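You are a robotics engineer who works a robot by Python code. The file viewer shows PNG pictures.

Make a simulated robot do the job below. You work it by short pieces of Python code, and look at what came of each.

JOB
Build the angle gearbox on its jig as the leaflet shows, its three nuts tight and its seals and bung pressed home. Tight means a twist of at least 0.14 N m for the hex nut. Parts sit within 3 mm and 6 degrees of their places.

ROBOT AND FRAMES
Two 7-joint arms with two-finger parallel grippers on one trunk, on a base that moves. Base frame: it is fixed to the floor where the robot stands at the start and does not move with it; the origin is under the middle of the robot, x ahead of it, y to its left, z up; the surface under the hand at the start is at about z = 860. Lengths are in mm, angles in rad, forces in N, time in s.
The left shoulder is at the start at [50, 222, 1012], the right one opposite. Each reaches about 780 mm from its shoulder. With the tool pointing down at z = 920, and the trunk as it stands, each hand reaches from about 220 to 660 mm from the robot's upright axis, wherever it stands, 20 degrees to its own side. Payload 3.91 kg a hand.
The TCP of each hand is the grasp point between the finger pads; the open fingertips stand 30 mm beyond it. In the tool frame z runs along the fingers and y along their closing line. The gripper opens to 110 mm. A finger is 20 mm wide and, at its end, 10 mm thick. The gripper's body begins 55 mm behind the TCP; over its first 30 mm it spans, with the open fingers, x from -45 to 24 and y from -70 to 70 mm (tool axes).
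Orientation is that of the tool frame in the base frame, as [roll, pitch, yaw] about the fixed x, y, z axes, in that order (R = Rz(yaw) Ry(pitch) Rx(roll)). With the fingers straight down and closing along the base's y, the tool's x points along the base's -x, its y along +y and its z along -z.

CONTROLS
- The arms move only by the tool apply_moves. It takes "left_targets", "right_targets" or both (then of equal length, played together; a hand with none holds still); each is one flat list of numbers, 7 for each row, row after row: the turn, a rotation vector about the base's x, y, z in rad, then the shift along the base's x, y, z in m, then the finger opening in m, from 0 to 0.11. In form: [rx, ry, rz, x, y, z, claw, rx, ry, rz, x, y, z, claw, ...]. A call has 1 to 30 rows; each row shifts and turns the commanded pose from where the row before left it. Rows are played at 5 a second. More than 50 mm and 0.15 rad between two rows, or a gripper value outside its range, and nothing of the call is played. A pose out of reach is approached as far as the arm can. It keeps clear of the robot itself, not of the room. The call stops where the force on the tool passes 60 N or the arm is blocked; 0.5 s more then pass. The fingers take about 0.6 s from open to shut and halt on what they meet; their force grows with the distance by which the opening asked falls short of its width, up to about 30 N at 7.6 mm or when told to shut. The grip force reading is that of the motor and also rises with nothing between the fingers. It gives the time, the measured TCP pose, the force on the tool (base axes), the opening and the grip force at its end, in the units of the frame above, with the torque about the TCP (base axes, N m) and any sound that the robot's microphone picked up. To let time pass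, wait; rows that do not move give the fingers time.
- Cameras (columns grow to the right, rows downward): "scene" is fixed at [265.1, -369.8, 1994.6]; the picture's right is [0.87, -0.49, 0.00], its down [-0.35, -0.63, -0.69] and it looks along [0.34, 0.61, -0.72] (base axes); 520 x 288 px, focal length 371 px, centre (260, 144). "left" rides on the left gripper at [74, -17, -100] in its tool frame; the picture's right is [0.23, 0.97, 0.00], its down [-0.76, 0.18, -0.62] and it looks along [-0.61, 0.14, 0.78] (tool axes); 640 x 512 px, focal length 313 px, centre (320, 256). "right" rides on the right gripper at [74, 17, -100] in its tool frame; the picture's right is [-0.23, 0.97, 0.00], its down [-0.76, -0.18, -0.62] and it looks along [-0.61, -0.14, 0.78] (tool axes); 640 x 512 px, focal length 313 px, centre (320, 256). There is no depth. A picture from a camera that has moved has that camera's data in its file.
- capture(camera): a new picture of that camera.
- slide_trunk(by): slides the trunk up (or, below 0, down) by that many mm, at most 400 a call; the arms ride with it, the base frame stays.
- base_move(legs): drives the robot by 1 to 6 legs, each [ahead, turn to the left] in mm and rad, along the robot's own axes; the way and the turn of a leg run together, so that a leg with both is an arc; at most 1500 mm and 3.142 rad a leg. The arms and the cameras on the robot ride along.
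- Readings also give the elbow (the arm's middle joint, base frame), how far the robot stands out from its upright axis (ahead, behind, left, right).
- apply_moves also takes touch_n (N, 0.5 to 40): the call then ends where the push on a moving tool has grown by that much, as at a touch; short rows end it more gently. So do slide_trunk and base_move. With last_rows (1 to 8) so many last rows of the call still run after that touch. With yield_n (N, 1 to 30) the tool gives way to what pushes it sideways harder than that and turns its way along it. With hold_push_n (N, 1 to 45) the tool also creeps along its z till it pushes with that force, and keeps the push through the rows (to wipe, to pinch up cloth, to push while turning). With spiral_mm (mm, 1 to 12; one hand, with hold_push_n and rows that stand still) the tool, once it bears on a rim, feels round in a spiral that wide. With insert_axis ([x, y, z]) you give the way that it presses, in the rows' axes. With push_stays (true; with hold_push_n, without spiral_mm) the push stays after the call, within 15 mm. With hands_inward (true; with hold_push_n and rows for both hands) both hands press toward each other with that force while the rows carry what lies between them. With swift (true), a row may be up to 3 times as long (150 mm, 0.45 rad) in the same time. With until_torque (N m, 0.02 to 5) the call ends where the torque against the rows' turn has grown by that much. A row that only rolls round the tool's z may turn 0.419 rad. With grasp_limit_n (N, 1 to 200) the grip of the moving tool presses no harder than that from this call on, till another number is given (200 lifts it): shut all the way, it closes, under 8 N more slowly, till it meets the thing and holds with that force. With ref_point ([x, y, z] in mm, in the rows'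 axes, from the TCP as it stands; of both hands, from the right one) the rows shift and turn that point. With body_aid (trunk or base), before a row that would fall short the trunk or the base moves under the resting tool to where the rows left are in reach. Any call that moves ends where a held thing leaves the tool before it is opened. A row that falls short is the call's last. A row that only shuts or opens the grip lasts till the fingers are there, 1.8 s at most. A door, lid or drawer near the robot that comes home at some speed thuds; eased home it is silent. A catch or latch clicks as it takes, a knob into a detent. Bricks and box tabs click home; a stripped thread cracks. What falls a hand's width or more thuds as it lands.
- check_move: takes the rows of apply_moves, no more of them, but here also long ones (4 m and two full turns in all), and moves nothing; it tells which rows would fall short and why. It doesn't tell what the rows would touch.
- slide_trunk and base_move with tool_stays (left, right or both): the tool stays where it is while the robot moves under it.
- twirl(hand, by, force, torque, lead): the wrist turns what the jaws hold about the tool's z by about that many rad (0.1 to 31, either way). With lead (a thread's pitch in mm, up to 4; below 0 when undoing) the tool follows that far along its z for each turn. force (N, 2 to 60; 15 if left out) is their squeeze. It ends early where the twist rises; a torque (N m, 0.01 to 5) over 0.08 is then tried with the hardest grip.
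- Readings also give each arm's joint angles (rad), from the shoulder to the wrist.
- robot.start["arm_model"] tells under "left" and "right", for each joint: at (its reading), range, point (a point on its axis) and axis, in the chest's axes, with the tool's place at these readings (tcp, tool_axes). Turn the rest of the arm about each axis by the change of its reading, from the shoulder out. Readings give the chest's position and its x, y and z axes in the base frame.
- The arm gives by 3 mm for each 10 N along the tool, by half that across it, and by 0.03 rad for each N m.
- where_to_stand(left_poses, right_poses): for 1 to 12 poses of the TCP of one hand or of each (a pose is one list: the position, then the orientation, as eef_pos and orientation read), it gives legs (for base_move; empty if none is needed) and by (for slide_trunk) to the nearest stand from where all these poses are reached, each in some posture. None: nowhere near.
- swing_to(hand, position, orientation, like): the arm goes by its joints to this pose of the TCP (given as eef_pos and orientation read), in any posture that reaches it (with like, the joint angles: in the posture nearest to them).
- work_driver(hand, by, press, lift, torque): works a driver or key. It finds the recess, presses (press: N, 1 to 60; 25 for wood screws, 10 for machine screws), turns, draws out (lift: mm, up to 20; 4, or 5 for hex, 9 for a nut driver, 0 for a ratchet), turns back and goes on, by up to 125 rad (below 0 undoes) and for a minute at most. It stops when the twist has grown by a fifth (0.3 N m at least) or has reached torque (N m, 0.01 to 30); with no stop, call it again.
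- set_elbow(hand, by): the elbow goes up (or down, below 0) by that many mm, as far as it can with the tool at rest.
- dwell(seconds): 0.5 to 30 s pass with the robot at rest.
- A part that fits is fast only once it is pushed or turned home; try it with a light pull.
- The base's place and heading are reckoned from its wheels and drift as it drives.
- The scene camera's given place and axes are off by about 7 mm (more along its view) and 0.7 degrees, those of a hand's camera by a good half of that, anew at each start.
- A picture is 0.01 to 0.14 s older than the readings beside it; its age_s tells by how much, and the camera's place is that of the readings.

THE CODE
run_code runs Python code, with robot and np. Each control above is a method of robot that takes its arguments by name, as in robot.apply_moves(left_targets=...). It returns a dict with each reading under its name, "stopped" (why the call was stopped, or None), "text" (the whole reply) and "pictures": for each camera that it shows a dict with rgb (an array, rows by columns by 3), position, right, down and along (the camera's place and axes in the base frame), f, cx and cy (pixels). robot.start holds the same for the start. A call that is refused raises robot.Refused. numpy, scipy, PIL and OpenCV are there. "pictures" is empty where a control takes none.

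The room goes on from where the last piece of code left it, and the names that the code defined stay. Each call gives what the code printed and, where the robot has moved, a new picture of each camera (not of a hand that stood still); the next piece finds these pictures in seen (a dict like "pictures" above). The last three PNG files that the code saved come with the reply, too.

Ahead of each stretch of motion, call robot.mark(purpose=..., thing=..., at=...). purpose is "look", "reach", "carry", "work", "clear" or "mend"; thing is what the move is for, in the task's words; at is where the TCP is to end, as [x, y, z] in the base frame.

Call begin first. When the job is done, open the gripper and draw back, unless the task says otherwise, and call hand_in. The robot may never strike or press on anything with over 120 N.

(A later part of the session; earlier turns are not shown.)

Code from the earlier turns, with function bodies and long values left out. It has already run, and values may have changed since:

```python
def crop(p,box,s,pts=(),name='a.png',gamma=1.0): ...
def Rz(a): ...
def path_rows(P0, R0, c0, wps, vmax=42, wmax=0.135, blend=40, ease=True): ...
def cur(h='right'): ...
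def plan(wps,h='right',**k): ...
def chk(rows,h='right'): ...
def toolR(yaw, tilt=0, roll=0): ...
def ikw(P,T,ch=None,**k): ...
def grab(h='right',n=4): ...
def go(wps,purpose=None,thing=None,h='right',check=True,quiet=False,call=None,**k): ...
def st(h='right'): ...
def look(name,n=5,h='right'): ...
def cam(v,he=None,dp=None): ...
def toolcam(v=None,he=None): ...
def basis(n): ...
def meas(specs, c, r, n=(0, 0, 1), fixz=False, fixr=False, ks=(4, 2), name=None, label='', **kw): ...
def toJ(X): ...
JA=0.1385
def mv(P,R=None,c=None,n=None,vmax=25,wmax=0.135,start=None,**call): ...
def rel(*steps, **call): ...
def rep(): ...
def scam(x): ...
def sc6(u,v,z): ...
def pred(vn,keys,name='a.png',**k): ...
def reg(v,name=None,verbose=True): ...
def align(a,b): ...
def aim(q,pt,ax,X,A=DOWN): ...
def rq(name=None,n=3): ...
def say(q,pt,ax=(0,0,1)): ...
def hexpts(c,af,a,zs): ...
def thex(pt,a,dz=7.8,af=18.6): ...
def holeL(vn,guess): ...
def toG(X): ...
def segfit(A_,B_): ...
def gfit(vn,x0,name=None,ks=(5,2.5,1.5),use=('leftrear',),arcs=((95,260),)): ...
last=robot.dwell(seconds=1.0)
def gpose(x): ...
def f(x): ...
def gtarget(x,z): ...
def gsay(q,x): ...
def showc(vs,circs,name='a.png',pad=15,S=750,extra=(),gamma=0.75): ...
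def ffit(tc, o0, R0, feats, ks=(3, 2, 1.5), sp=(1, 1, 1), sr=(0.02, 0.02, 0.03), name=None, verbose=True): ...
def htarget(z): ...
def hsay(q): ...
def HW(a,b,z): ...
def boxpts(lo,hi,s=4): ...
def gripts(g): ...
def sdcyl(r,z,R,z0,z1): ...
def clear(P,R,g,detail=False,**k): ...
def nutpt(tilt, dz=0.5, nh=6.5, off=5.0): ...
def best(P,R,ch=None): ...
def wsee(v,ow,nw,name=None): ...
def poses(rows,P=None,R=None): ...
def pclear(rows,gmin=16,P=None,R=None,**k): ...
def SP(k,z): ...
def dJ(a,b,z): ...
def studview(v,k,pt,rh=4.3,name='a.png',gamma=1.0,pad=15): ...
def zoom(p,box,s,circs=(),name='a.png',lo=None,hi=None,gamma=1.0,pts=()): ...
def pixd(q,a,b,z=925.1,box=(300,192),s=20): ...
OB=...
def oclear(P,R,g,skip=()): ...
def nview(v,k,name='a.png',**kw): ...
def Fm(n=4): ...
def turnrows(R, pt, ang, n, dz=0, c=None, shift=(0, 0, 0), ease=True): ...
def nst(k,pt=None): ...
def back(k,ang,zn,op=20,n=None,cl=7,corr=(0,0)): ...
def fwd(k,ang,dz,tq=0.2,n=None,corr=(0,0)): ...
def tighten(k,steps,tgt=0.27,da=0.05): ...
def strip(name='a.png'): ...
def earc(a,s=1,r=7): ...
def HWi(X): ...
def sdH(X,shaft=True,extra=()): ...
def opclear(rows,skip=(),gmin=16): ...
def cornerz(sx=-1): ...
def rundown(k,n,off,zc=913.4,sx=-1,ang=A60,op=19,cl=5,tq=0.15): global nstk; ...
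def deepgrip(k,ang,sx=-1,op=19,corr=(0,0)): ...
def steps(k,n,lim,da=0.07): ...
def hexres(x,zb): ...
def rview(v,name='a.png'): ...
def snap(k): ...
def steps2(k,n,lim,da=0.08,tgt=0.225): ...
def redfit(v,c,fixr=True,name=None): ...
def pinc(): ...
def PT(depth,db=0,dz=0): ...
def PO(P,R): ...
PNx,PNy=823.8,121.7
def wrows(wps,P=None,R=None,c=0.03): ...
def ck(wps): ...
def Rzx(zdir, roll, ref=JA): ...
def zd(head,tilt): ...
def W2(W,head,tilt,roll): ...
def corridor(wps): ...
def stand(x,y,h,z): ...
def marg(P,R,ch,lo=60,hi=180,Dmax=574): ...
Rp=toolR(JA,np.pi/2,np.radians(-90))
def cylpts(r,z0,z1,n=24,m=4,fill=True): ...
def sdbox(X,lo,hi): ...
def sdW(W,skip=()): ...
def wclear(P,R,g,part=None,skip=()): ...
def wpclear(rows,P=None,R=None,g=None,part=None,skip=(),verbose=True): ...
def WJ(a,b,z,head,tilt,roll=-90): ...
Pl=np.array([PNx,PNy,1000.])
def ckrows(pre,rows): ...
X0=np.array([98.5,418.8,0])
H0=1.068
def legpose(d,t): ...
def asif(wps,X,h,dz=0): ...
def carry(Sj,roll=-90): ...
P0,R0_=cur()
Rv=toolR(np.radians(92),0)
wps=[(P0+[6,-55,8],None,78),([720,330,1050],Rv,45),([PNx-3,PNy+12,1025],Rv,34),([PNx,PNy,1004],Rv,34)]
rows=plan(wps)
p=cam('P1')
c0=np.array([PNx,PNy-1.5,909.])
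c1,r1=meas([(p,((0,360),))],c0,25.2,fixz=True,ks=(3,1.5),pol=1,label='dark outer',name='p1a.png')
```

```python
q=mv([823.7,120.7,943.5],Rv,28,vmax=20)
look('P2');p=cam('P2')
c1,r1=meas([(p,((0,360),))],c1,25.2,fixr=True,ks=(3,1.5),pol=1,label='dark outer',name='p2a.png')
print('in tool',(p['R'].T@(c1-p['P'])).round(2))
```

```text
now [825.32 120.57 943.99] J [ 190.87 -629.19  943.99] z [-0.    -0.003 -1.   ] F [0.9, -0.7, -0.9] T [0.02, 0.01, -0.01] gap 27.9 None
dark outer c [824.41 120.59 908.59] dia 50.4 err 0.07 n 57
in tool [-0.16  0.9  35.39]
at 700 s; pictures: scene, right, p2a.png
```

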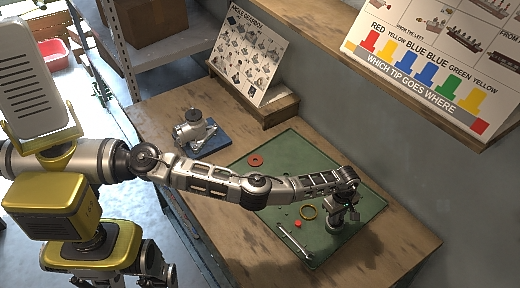

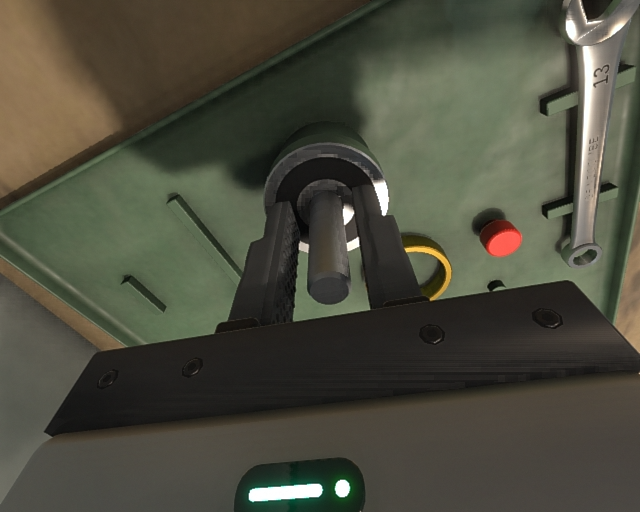

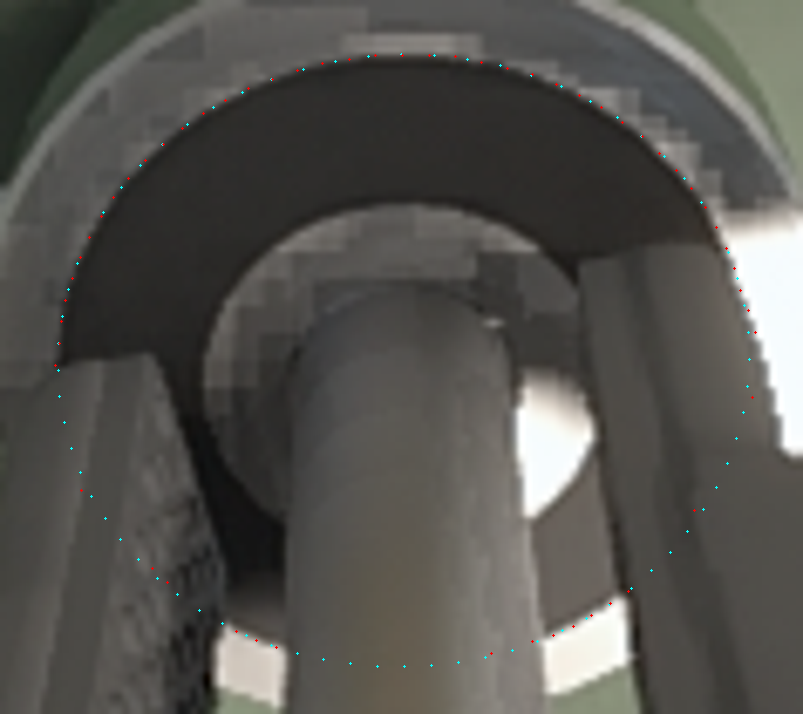

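```python
q=rel((-0.9,0,-1,20),(0,0,0,0),(0,0,0,0),(0,0,0,0))
look('P3');p=cam('P3')
c1,r1=meas([(p,((190,350),(50,130)))],c1,25.2,fixr=True,ks=(2,1.2),pol=1,label='dark outer')
op=p['R'].T@(c1-p['P']);print('in tool',op.round(2))
robot.mark(purpose='carry',thing='pinion assembly',at=[float(x) for x in PT(-12)])
q=rel((0,0,3),(0,0,7),(0,0,12),(0,0,14),(0,0,14),(-2,1,12),(-2,1,6),(0,0,0),(0,0,0),(0,0,0))
look('P4');p=cam('P4')
c1,r1=meas([(p,((190,350),(50,130)))],p['P']+p['R']@op,25.2,fixr=True,ks=(2,1.2),pol=1,label='dark outer',name='p4.png')
print('in tool',(p['R'].T@(c1-p['P'])).round(2))
sc=grab('scene',6);crop(sc,(290,165,390,255),10,name='p4s.png')
```

```text
now [823.92 121.36 944.02] J [ 189.59 -628.22  944.02] z [ 0.    -0.004 -1.   ] F [0.1, 2.6, 2.7] T [-0.03, 0.01, 0.02] gap 15.6 gf 30.1 None
dark outer c [824.02 120.52 908.15] dia 50.4 err 0.08 n 41
in tool [ 0.71 -0.06 35.88]
  now [ 819.95  123.16 1011.71] J [ 185.91 -625.89 1011.71] z [-0.001 -0.003 -1.   ] F [0.8, 0.2, -5.0] T [0.01, -0.02, 0.02] gap 15.4 gf 30.8 None
dark outer c [819.3  122.93 974.51] dia 50.4 err 0.13 n 10
in tool [ 0.08  0.61 37.21]
at 704 s; pictures: scene, right, p4.png, p4s.png
```

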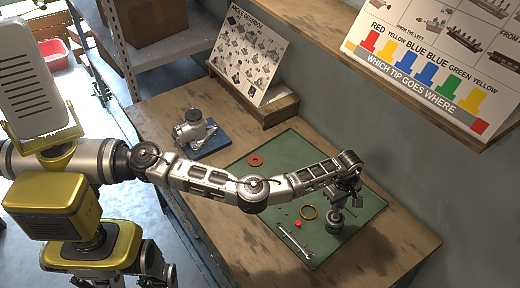

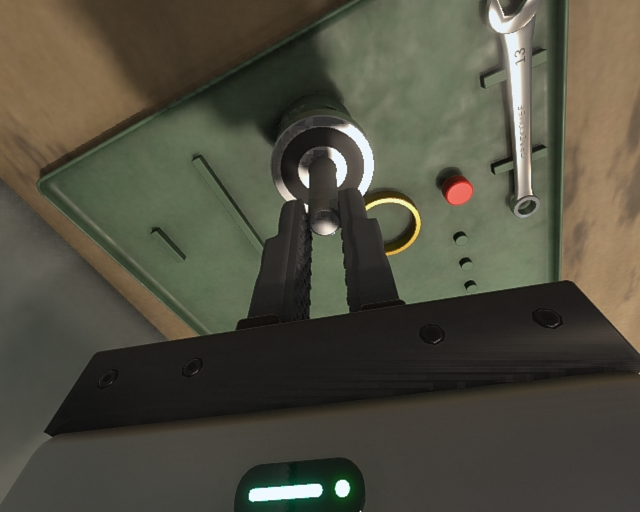

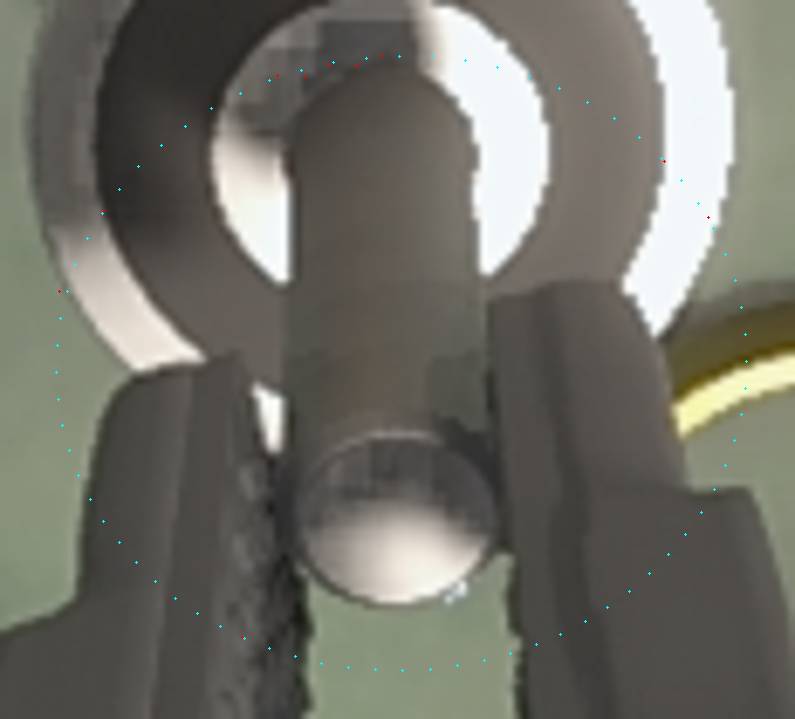

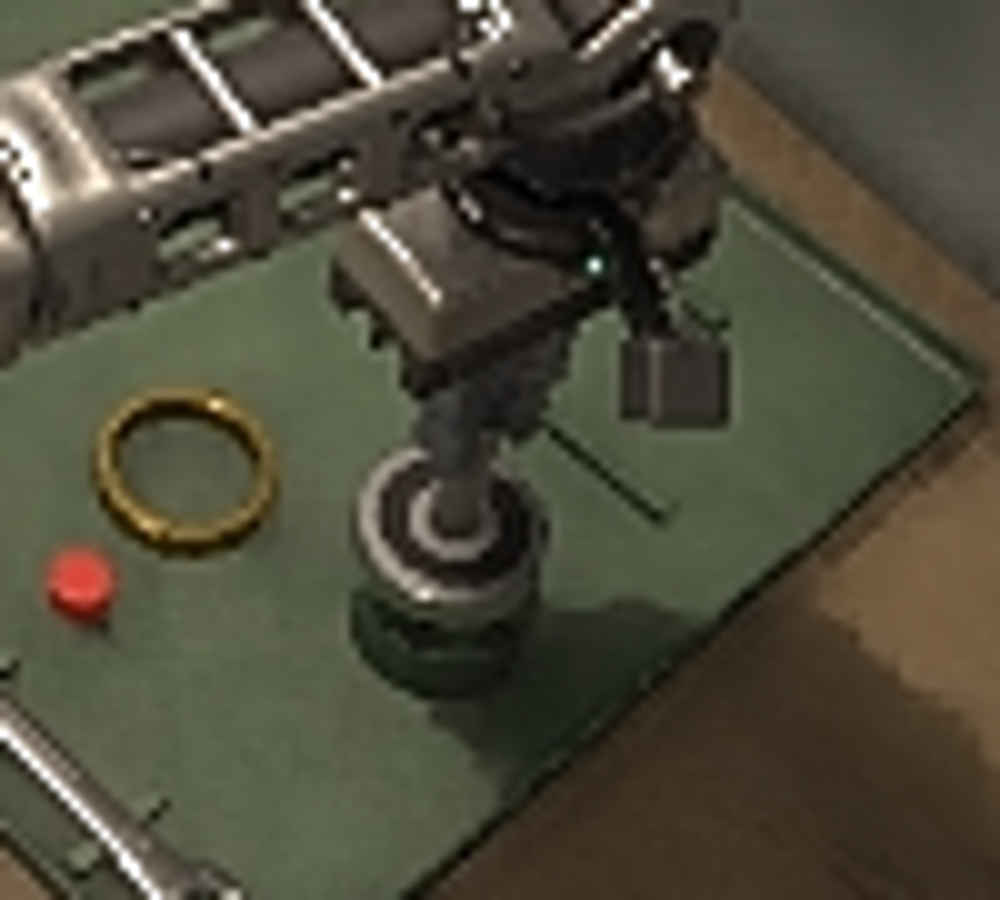

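```python
look('P5',2);p=cam('P5');print(robot.capture(camera='right')['text'][:40])
PF=[(np.array([0,0,0.]),25.2,np.array([0,0,1.]),((0,360),),1,4),(np.array([0,0,0.]),14.7,np.array([0,0,1.]),((0,360),),-1,6)]
for v in ('P4','P5'):
    p=cam(v)
    c1,r1=meas([(p,((0,360),))],np.array([821,122.,930]),25.2,fixr=True,ks=(8,5,3,1.5),pol=1,label='dark outer',name=v+'.png')
    print(v,'in tool',(p['R'].T@(c1-p['P'])).round(2))
print(last['text'])
```

```text
taken
dark outer c [820.47 122.3  933.48] dia 50.4 err 0.08 n 71
P4 in tool [ 0.61 -0.58 78.24]
dark outer c [820.46 122.3  933.49] dia 50.4 err 0.08 n 71
P5 in tool [ 0.62 -0.58 78.23]
clock: 703.6
left_eef_pos: [-48.4, 853.3, 1423.6]
left_orientation: [3.141, -0.002, -2.074]
left_wrist_force: [-0.6, 1.2, 0.3]
left_mean force: [-0.36, -0.22, 0.03]
left_wrist_torque: [-0.02, -0.05, 0.01]
left_finger_gap: 110.1
left_grip_force: 0.0
left_joint angles: [0.042, 2.557, 0.38, 1.358, 2.564, -1.997, 0.204]
left_elbow: [-207.6, 653.7, 1482.3]
right_eef_pos: [820.4, 122.8, 1011.9]
right_orientation: [3.141, -0.003, -1.537]
right_wrist_force: [0.8, 0.2, -5.0]
right_mean force: [-0.05, -0.1, -4.75]
right_wrist_torque: [0.01, -0.02, 0.02]
right_finger_gap: 15.4
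right_grip_force: 30.8
right_joint angles: [1.819, 1.913, -1.728, 0.817, 1.456, -1.573, -1.628]
right_elbow: [530.5, 151.9, 1206.6]
right joints allow a turn about the tool's z of: [4.712, -1.396]
trunk travel left (down, up): [-472.0, 10.0]
robot x, y, heading: [98.5, 418.8, 1.068]
stands out: [355.0, 293.0, 448.0, 835.0]
chest position: [99.5, 418.4, 1226.1]
chest axes: [[0.4812, 0.8766, -0.0001], [-0.8766, 0.4812, 0.0006], [0.0006, -0.0002, 1.0]]
at 704 s; pictures: P4.png, P5.png
```

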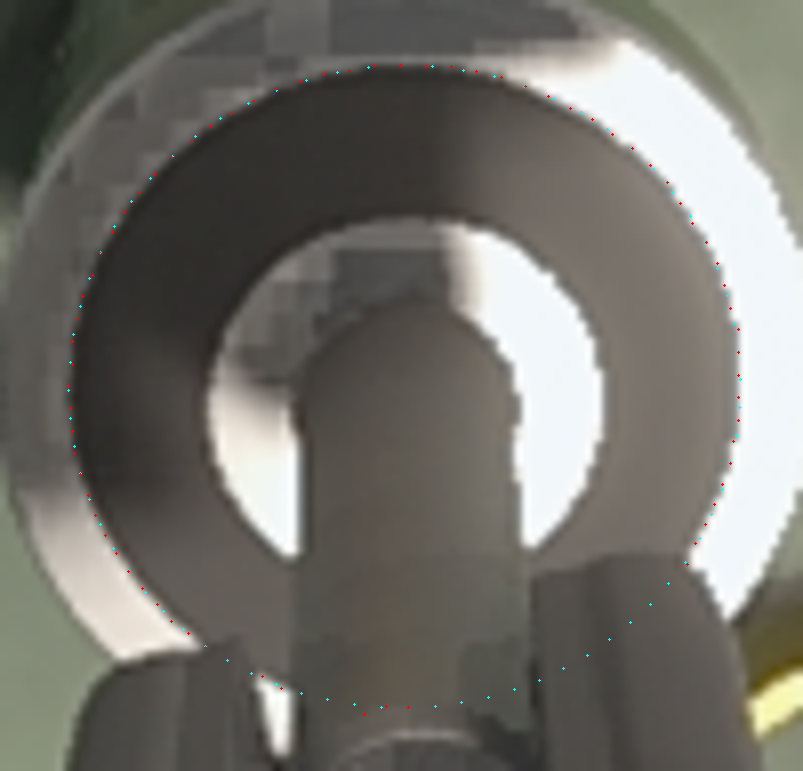

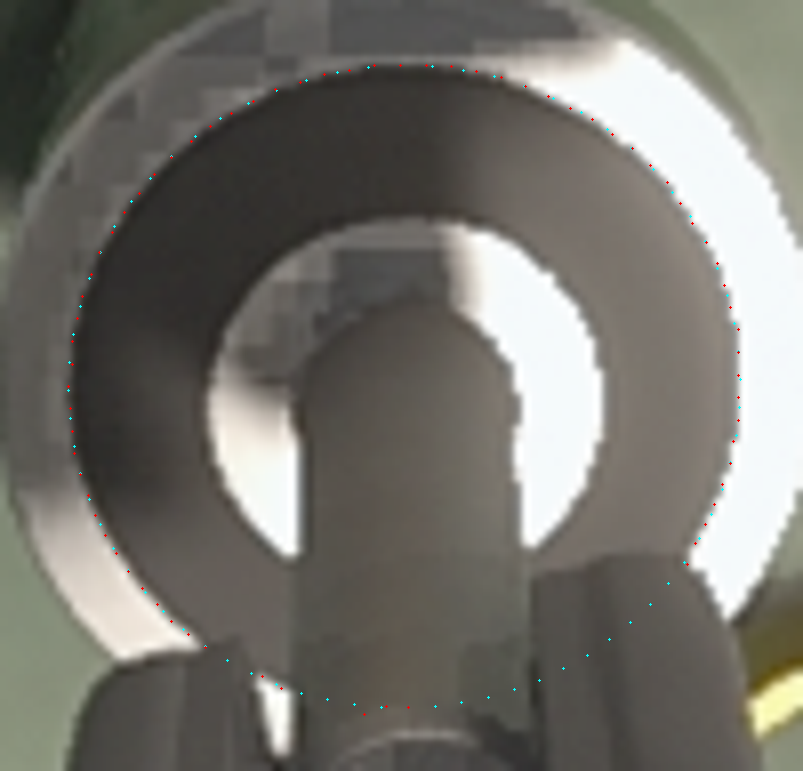

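```python
robot.mark(purpose='mend',thing='pinion assembly',at=[823.9,120.8,986.5])
q=rel((2.2,-1.1,-1),(1.1,-0.6,-3),(0,0,-4),(0,0,-4),(0,0,-4),(0,0,-3),(0,0,-2),(0,0,0),(0,0,0),touch_n=3.5)
look('P6',3);p=cam('P6')
c1,r1=meas([(p,((0,360),))],p['P']+p['R']@[0.6,-0.6,78.2],25.2,fixr=True,ks=(4,3,1.5),pol=1,label='dark outer',name='p6.png')
print('in tool',(p['R'].T@(c1-p['P'])).round(2))
```

```text
now [823.6  120.15 990.26] J [ 189.11 -629.37  990.26] z [-0.001 -0.004 -1.   ] F [-0.5, -0.2, -5.1] T [-0.03, 0.01, -0.02] gap 15.4 gf 30.0 None
dark outer c [824.06 119.27 912.03] dia 50.4 err 0.09 n 71
in tool [ 0.62 -0.55 78.23]
at 706 s; pictures: scene, right, p6.png
```

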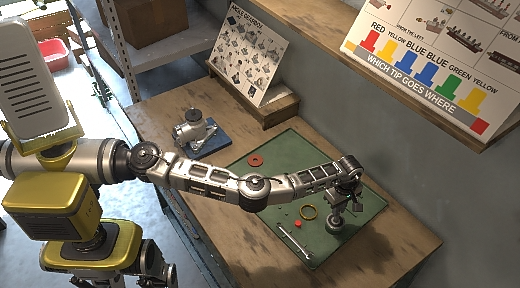

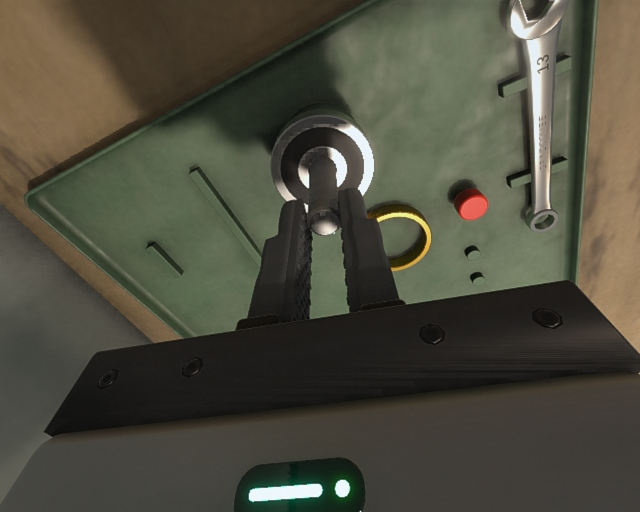

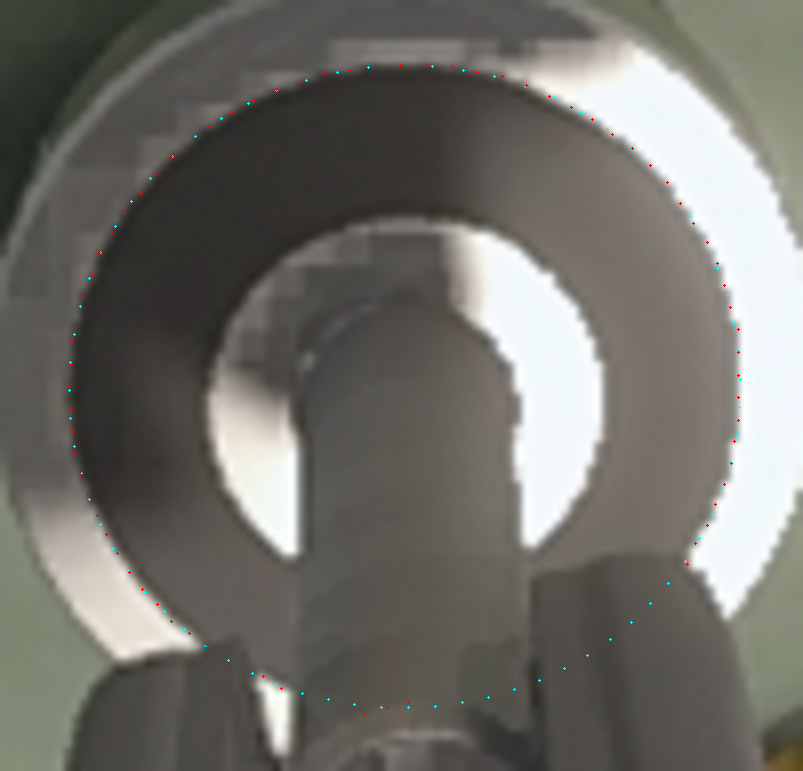

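```python
q=rel(*[(0,0,-1)]*7,touch_n=3.5)
r=robot.dwell(seconds=0.5);last=r;print(r['right_mean force'],r['right_wrist_torque'])
look('P7',3);p=cam('P7')
c1,r1=meas([(p,((0,360),))],p['P']+p['R']@[0.6,-0.6,78.2],25.2,fixr=True,ks=(4,3,1.5),pol=1,label='dark outer')
print('in tool',(p['R'].T@(c1-p['P'])).round(2))
```

```text
now [823.31 121.11 987.37] J [ 188.95 -628.38  987.37] z [-0.001 -0.003 -1.   ] F [0.6, -0.1, -5.2] T [0.01, 0.01, 0.01] gap 15.4 gf 30.5 stopped in row 7 (right hand): the force on the tool changed by as much as was asked; the commanded pose now lies on the row's line, as far along as the tool got
[0.02, 0.37, -5.47] [0.03, 0.01, 0.0]
dark outer c [823.77 120.28 909.12] dia 50.4 err 0.09 n 72
in tool [ 0.6  -0.48 78.25]
at 708 s; pictures: scene, right
```

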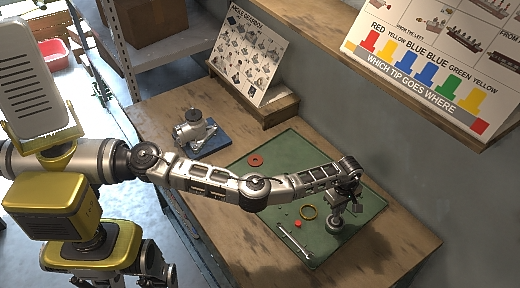

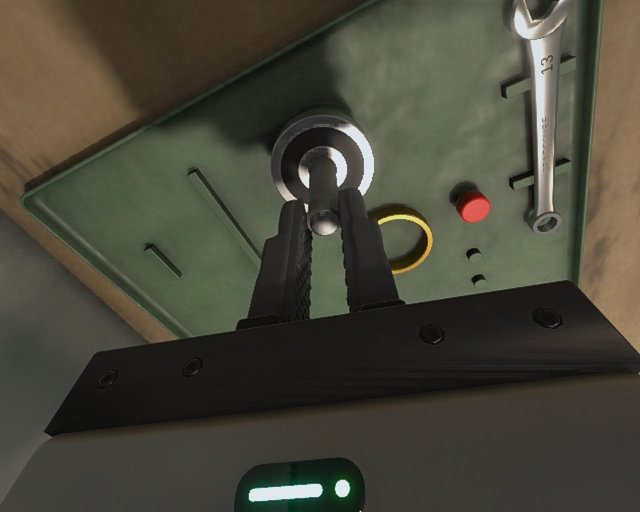

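```python
q=rel((0,0,-1.5),(0,0,0,25),(0,0,0,25),(0.1,-0.2,-12),(0.1,-0.2,-16),(0,0,-11),(0,0,-4),(0,0,0))
look('P8',3);p=cam('P8')
c1,r1=meas([(p,((190,350),(50,130)))],np.array([823.8,120.3,908.6]),25.2,fixr=True,ks=(4,3,1.5),pol=1,label='dark outer',name='p8.png')
print('in tool',(p['R'].T@(c1-p['P'])).round(2))
zoom(p,(255,120,400,330),6,circs=[(c1,25.2,(0,0,1)),([c1[0],c1[1],968.5],7.5,(0,0,1)),(p['P']+p['R']@[0,0,-24.5],7.5,(0,0,1))],name='p8z.png',gamma=0.7)
```

```text
now [823.8  120.64 941.61] J [ 189.37 -628.92  941.61] z [-0.001 -0.005 -1.   ] F [-0.3, 0.4, -0.2] T [0.03, 0.01, 0.02] gap 25.3 gf 0.0 None
dark outer c [823.73 119.77 908.17] dia 50.4 err 0.07 n 46
in tool [ 0.7   0.07 33.45]
at 710 s; pictures: scene, right, p8.png, p8z.png
```

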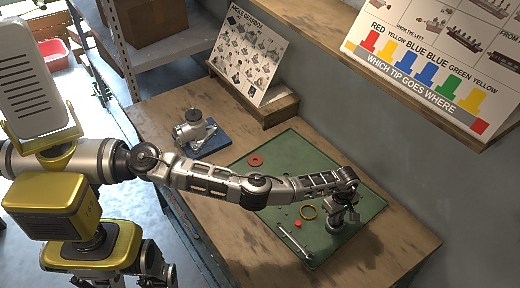

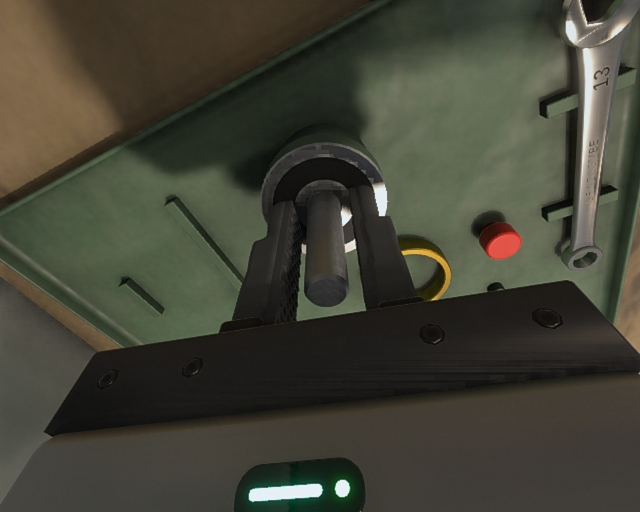

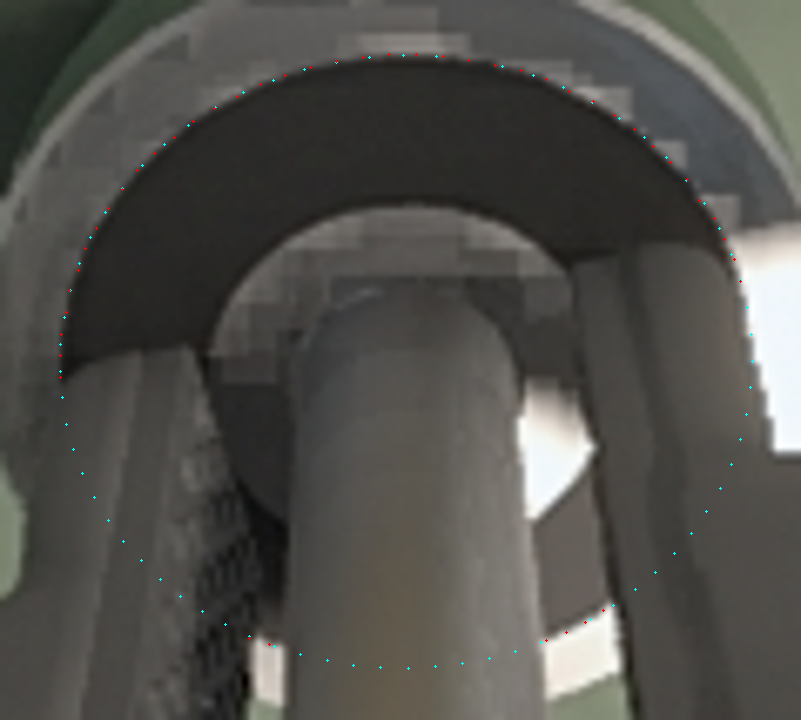

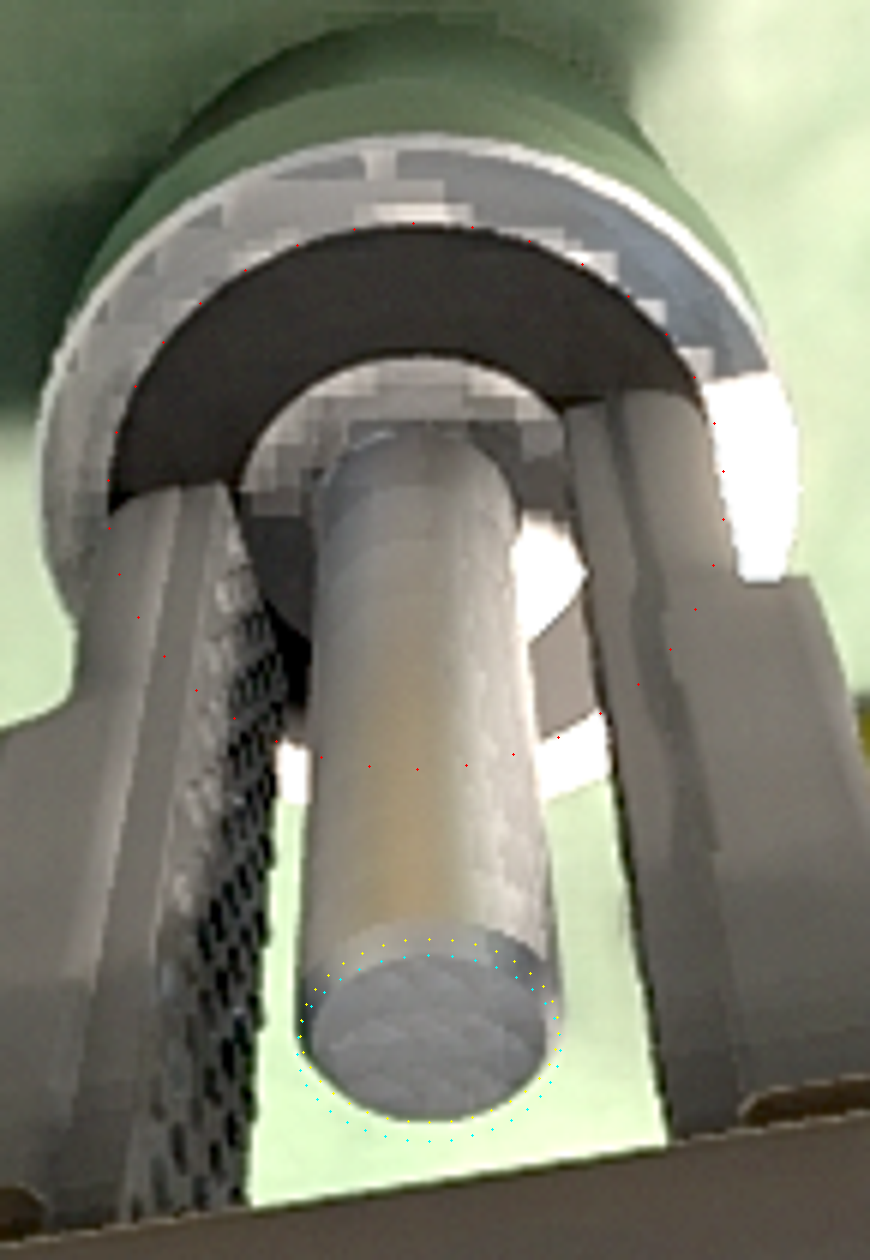

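```python
q=rel((0,0,0,0),(0,0,0,0),(0,0,0,0),(0,0,0,0))
print(last['right_mean force'])
def pinm(name,o):
    look(name,3);p=cam(name)
    c1,r1=meas([(p,((190,350),(50,130)))],p['P']+p['R']@o,25.2,fixr=True,ks=(5,3,1.5),pol=1,label='dark outer')
    o=p['R'].T@(c1-p['P']);print('in tool',o.round(2));return o
op=pinm('P9',np.array([0.7,0,33.45]))
q=rel((0,0,2),(0,0,2),(0,0,2),(0,0,2),(0,0,2),(0,0,2),(0,0,0),(0,0,0),(0,0,0),touch_n=12)
print(last.get('right_mean force'))
op=pinm('P10',op)
```

```text
now [823.7  120.49 941.52] J [ 189.26 -629.05  941.52] z [ 0.    -0.005 -1.   ] F [-0.9, -0.8, -0.2] T [-0.05, -0.01, -0.02] gap 15.3 gf 29.7 None
[-0.62, -0.1, 0.09]
dark outer c [823.75 119.75 908.11] dia 50.4 err 0.05 n 40
in tool [ 0.57 -0.02 33.41]
  now [824.16 120.26 953.97] J [ 189.68 -629.34  953.97] z [-0.002 -0.004 -1.   ] F [-0.9, -0.5, -5.0] T [0.01, -0.02, 0.02] gap 15.3 gf 29.4 None
[0.26, 0.13, -4.96]
dark outer c [824.14 119.56 920.48] dia 50.4 err 0.09 n 40
in tool [ 0.55 -0.03 33.49]
at 713 s; pictures: scene, right
```

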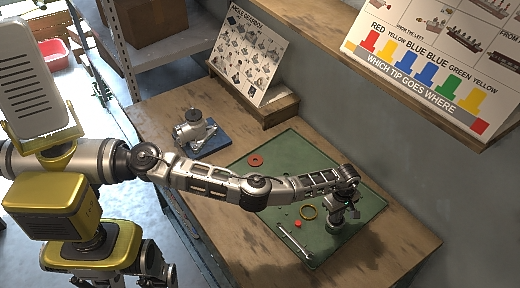

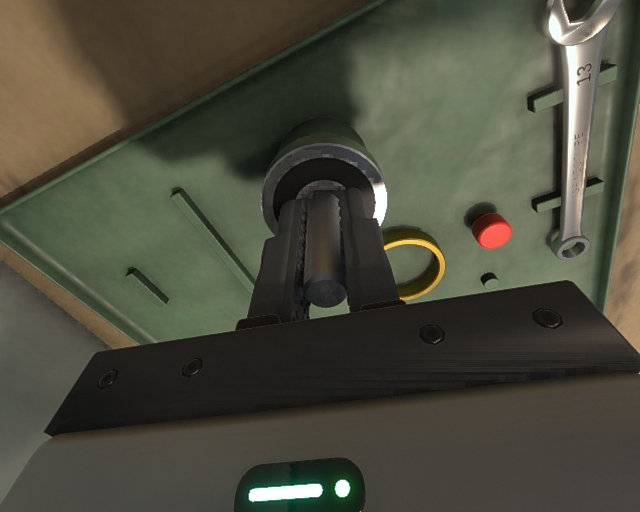

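```python
robot.mark(purpose='carry',thing='pinion assembly',at=[float(x) for x in PT(-12)])
q=rel(*[(0,0,5)]*8,(0,0,3),(0,0,0),(0,0,0),touch_n=5)
print(last.get('right_mean force'))
op=pinm('P11',op)
sc=grab('scene',6);crop(sc,(290,165,390,255),10,name='p11s.png')
```

```text
now [823.88 119.65 997.06] J [ 189.32 -629.9   997.06] z [-0.002 -0.005 -1.   ] F [0.5, 0.5, -6.5] T [0.01, -0.02, -0.01] gap 15.3 gf 30.1 None
[0.21, 0.23, -4.82]
dark outer c [823.87 118.99 963.5 ] dia 50.4 err 0.06 n 41
in tool [ 0.5  -0.04 33.57]
at 715 s; pictures: scene, right, p11s.png
```

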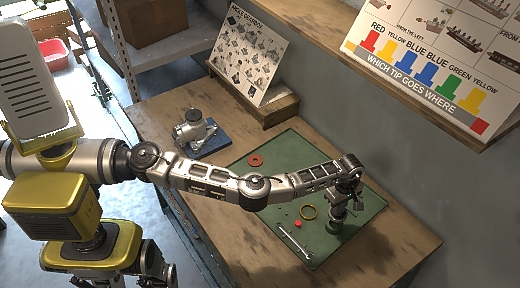

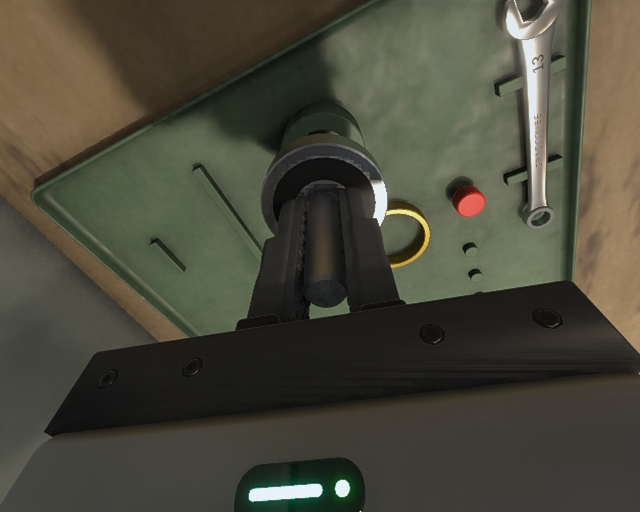

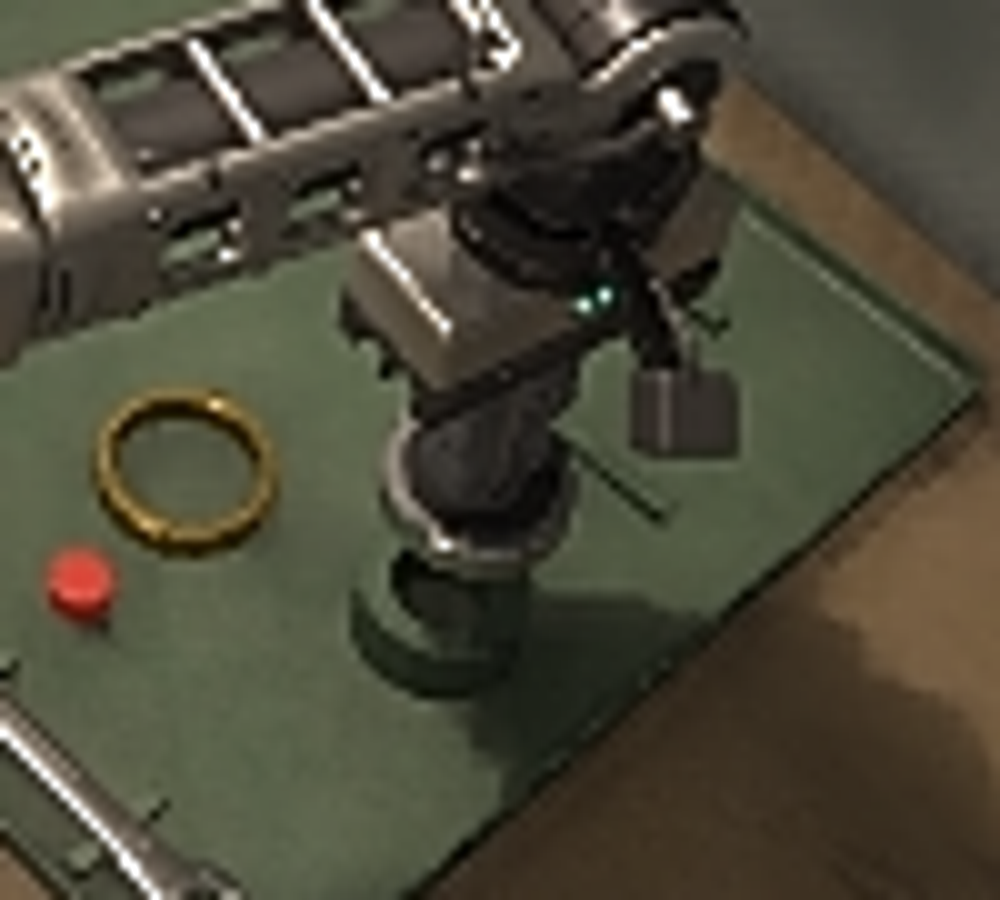

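```python
OB['pin']=[(823.8,120.2,28.5,863,893)]
PINP=np.vstack([cylpts(31,33,50),cylpts(20,50,79)])
P0,R0_=cur()
def carry2(roll=-90):
    return [WJ(110,-430,1160,15,22,roll),WJ(-70,-250,1080,8,55,roll),WJ(-255,-165,1015,4,78,roll),WJ(-372,-95,975,4,90,roll),(PT(-108,-25,5),toolR(JA+0.03,np.pi/2,np.radians(roll))),(PT(-92),toolR(JA,np.pi/2,np.radians(roll)))]
for d in (-40,-60,-80,-100):
    X,h=legpose(d,0)
    w=asif(carry2()+[(PT(-10),Rp),(PT(-85),Rp)],X,h)
    print(d,ck(w))
rows=path_rows(P0+(X-X0),R0_,0,[(a,b,None) for a,b in carry2()]);wpclear(rows,P0+(X-X0),R0_,15,PINP)
```

```text
-40 every row is in reach
-60 every row is in reach
-80 every row is in reach
-100 every row is in reach
{'fing': (60.6, 19), 'body': (65.1, 18), 'wrist': (101.4, 16), 'cam': (76.7, 17), 'part': (13.0, 22), 'D': (242, 553)}
at 715 s; pictures: scene
```

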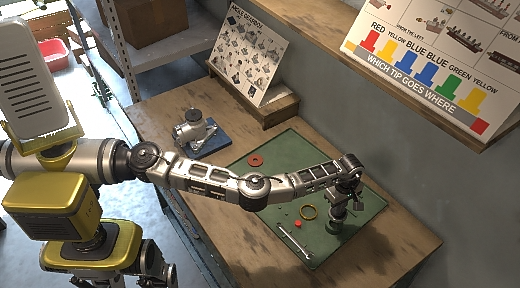

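```python
for d in (15,0,-20):
    X,h=legpose(d,0)
    w=asif(carry2()+[(PT(-10),Rp),(PT(-85),Rp)],X,h)
    print(d,ck(w))
rows=plan([(a,b,None) for a,b in carry2()]);wpclear(rows,g=15,part=PINP);chk(rows)
```

```text
15 right hand would fall short: row 4, 5, 6, 8 (row 4: the arm would meet the robot's body; short by 75.0 mm and 0.122 rad; the last pose is in reach with the trunk moved by -150.0 mm; with body_aid the robot looks for a place from which the rows are in reach)
0 right hand would fall short: row 4, 5 (row 4: the arm would meet the robot's body; short by 44.0 mm and 0.07 rad; the last pose is in reach with the trunk moved by -100.0 mm; with body_aid the robot looks for a place from which the rows are in reach)
-20 every row is in reach
{'fing': (60.6, 17), 'body': (65.1, 16), 'wrist': (101.4, 14), 'cam': (76.7, 15), 'part': (13.0, 20), 'D': (242, 549)}
21 rows: right hand would fall short: row 18 (row 18: the arm would meet the robot's body; short by 30.0 mm and 0.052 rad; the last pose is in reach with the trunk moved by -100.0 mm; with body_aid the robot looks for a place from which the rows are in reach)
at 715 s; pictures: scene
```

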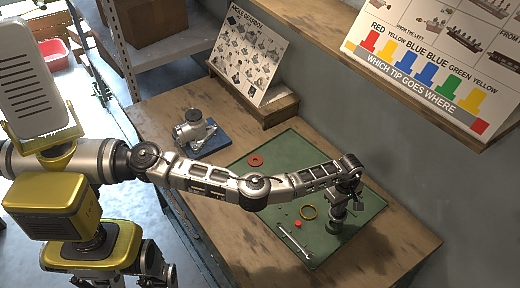

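```python
robot.mark(purpose='carry',thing='pinion assembly',at=[float(x) for x in PT(-12)])
r=robot.base_move(legs=[[-60,0]]);last=r;st()
print([l for l in r['text'].split('\n') if l.startswith(('robot x','chest p'))])
op=pinm('P12',op)
# odometry error from things on the tray
for v in ('P1','P4','P11','P12'):
    p=cam(v);print(v,end=' ');meas([(p,((0,360),))],np.array([715,176,886.]),10,fixz=True,ks=(8,5,3,1.5),ch=[1,-1,0],pol=-1,label='bung')
```

```text
stop: None t 716.9 P [795.2, 68.0, 996.3] z [-0.001 -0.002 -1.   ] y [-0.999 -0.034  0.001] F [-1.0, -0.3, -5.9] T [-0.03, -0.04, 0.03] gap 15.3 gf 30.1 
   q [1.831, 1.887, -1.81, 0.754, 1.51, -1.518, -1.658] elb [511.4, 102.6, 1203.5] chest z 1227.6
['robot x, y, heading: [70.3, 367.4, 1.065]', 'chest position: [72.2, 366.5, 1227.6]']
dark outer c [795.56  68.03 963.11] dia 50.4 err 0.06 n 40
in tool [ 0.52 -0.04 33.58]
P1 bung c [719.05 181.37 886.  ] dia 21.53 err 0.1 n 90
P4 bung c [719.32 182.4  886.  ] dia 21.63 err 0.1 n 90
P11 bung c [719.08 181.68 886.  ] dia 21.63 err 0.11 n 90
P12 bung c [718.98 182.   886.  ] dia 21.54 err 0.13 n 90
at 717 s; pictures: scene, right, left
```

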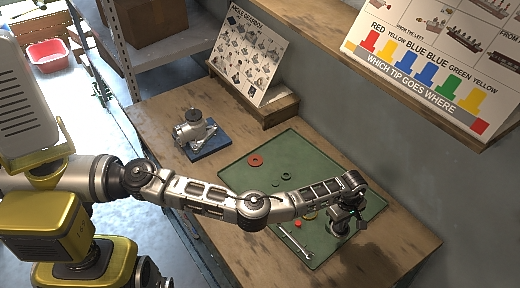

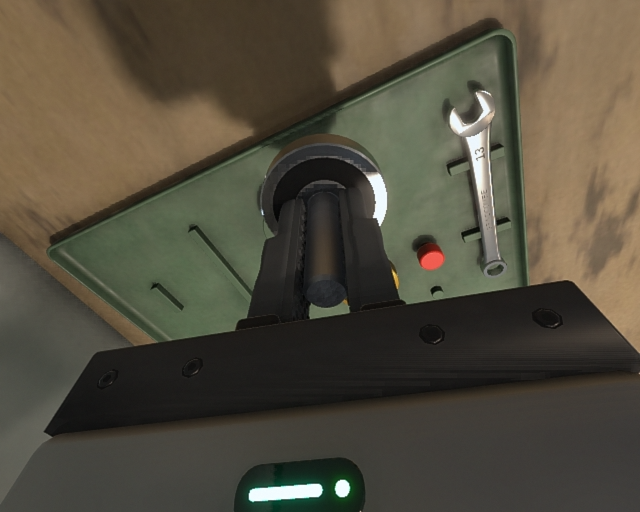

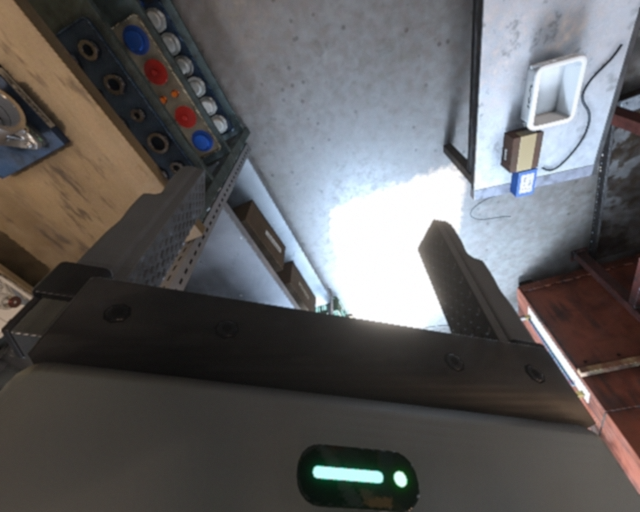

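```python
w=carry2();w[-1]=(PT(-94),Rp)
wps=[(a,b,None) for a,b in w]
P0,R0_=cur();wps=[(P0+[-8,45,12],None,None)]+wps
rows=plan(wps,vmax=38,wmax=0.11);wpclear(rows,g=15,part=PINP)
go(wps,vmax=38,wmax=0.11)
look('P13');p=cam('P13');print(toJ(p['P']).round(2),(Rz(JA).T@p['R']).round(3))
op=pinm('P13b',op)
```

```text
{'fing': (61.1, 20), 'body': (65.0, 19), 'wrist': (101.4, 17), 'cam': (76.7, 19), 'part': (15.0, 24), 'D': (285, 553)}
25 rows: every row is in reach
stop: None t 724.1 P [374.9, 693.5, 951.6] z [ 0.99   0.139 -0.007] y [-0.007 -0.002 -1.   ] F [0.6, 0.6, -4.4] T [-0.03, 0.21, 0.02] gap 15.3 gf 30.1 
   q [0.286, -0.066, -0.93, 1.44, -1.401, -1.864, -0.096] elb [305.7, 405.4, 946.5] chest z 1227.0
   > right joints allow a turn about the tool's z of: [0.0, -2.793]
[-176.63    1.31  952.53] [[ 0.002 -0.006  1.   ]
 [-1.    -0.001  0.002]
 [ 0.001 -1.    -0.006]]
dark outer c [391.97 684.19 951.16] dia 50.4 err 0.11 n 5
in tool [12.49  1.29 16.09]
at 724 s; pictures: scene, right
```

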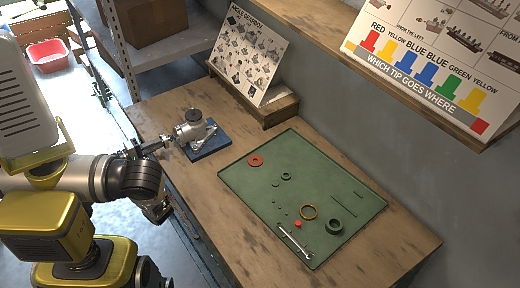

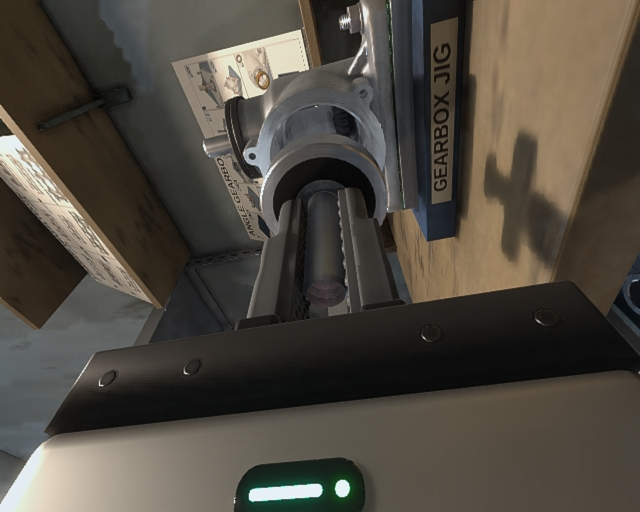

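```python
AX=np.array(dJ(1,0,0));BX=np.array(dJ(0,1,0))
def pinm(v,o,name=None):
    tc=toolcam(v)
    c1,r1=meas([(tc,((-80,80),(140,220)))],np.array(o),25.2,fixr=True,ks=(3,1.5),pol=1,label='pinion in tool',name=name);return c1
op=pinm('P12',[0.5,0,33.6]);op=pinm('P13',op)
p=cam('P13')
F0=PT(0)
ears=[F0+44.3*(np.cos(np.radians(a))*BX+np.sin(np.radians(a))*np.array([0,0,1.])) for a in (105,225,345)]
zoom(p,(225,60,405,250),6,circs=[(F0,41.5,AX),(F0,33.5,AX),(PT(1.5),32,AX),(PT(22),31.3,AX),(p['P']+p['R']@op,31,p['R'][:,2])],name='p13.png',gamma=0.8,pts=ears)
zoom(p,(225,60,405,250),6,name='p13b.png',gamma=0.8)
print(basis(AX))
```

```text
pinion in tool c [ 0.63 -0.01 33.27] dia 50.4 err 0.1 n 41
pinion in tool c [ 0.42 -0.05 34.34] dia 50.4 err 0.07 n 42
(array([-0.138,  0.99 ,  0.   ]), array([ 0., -0.,  1.]), array([0.99 , 0.138, 0.   ]))
at 724 s; pictures: p13.png, p13b.png
```

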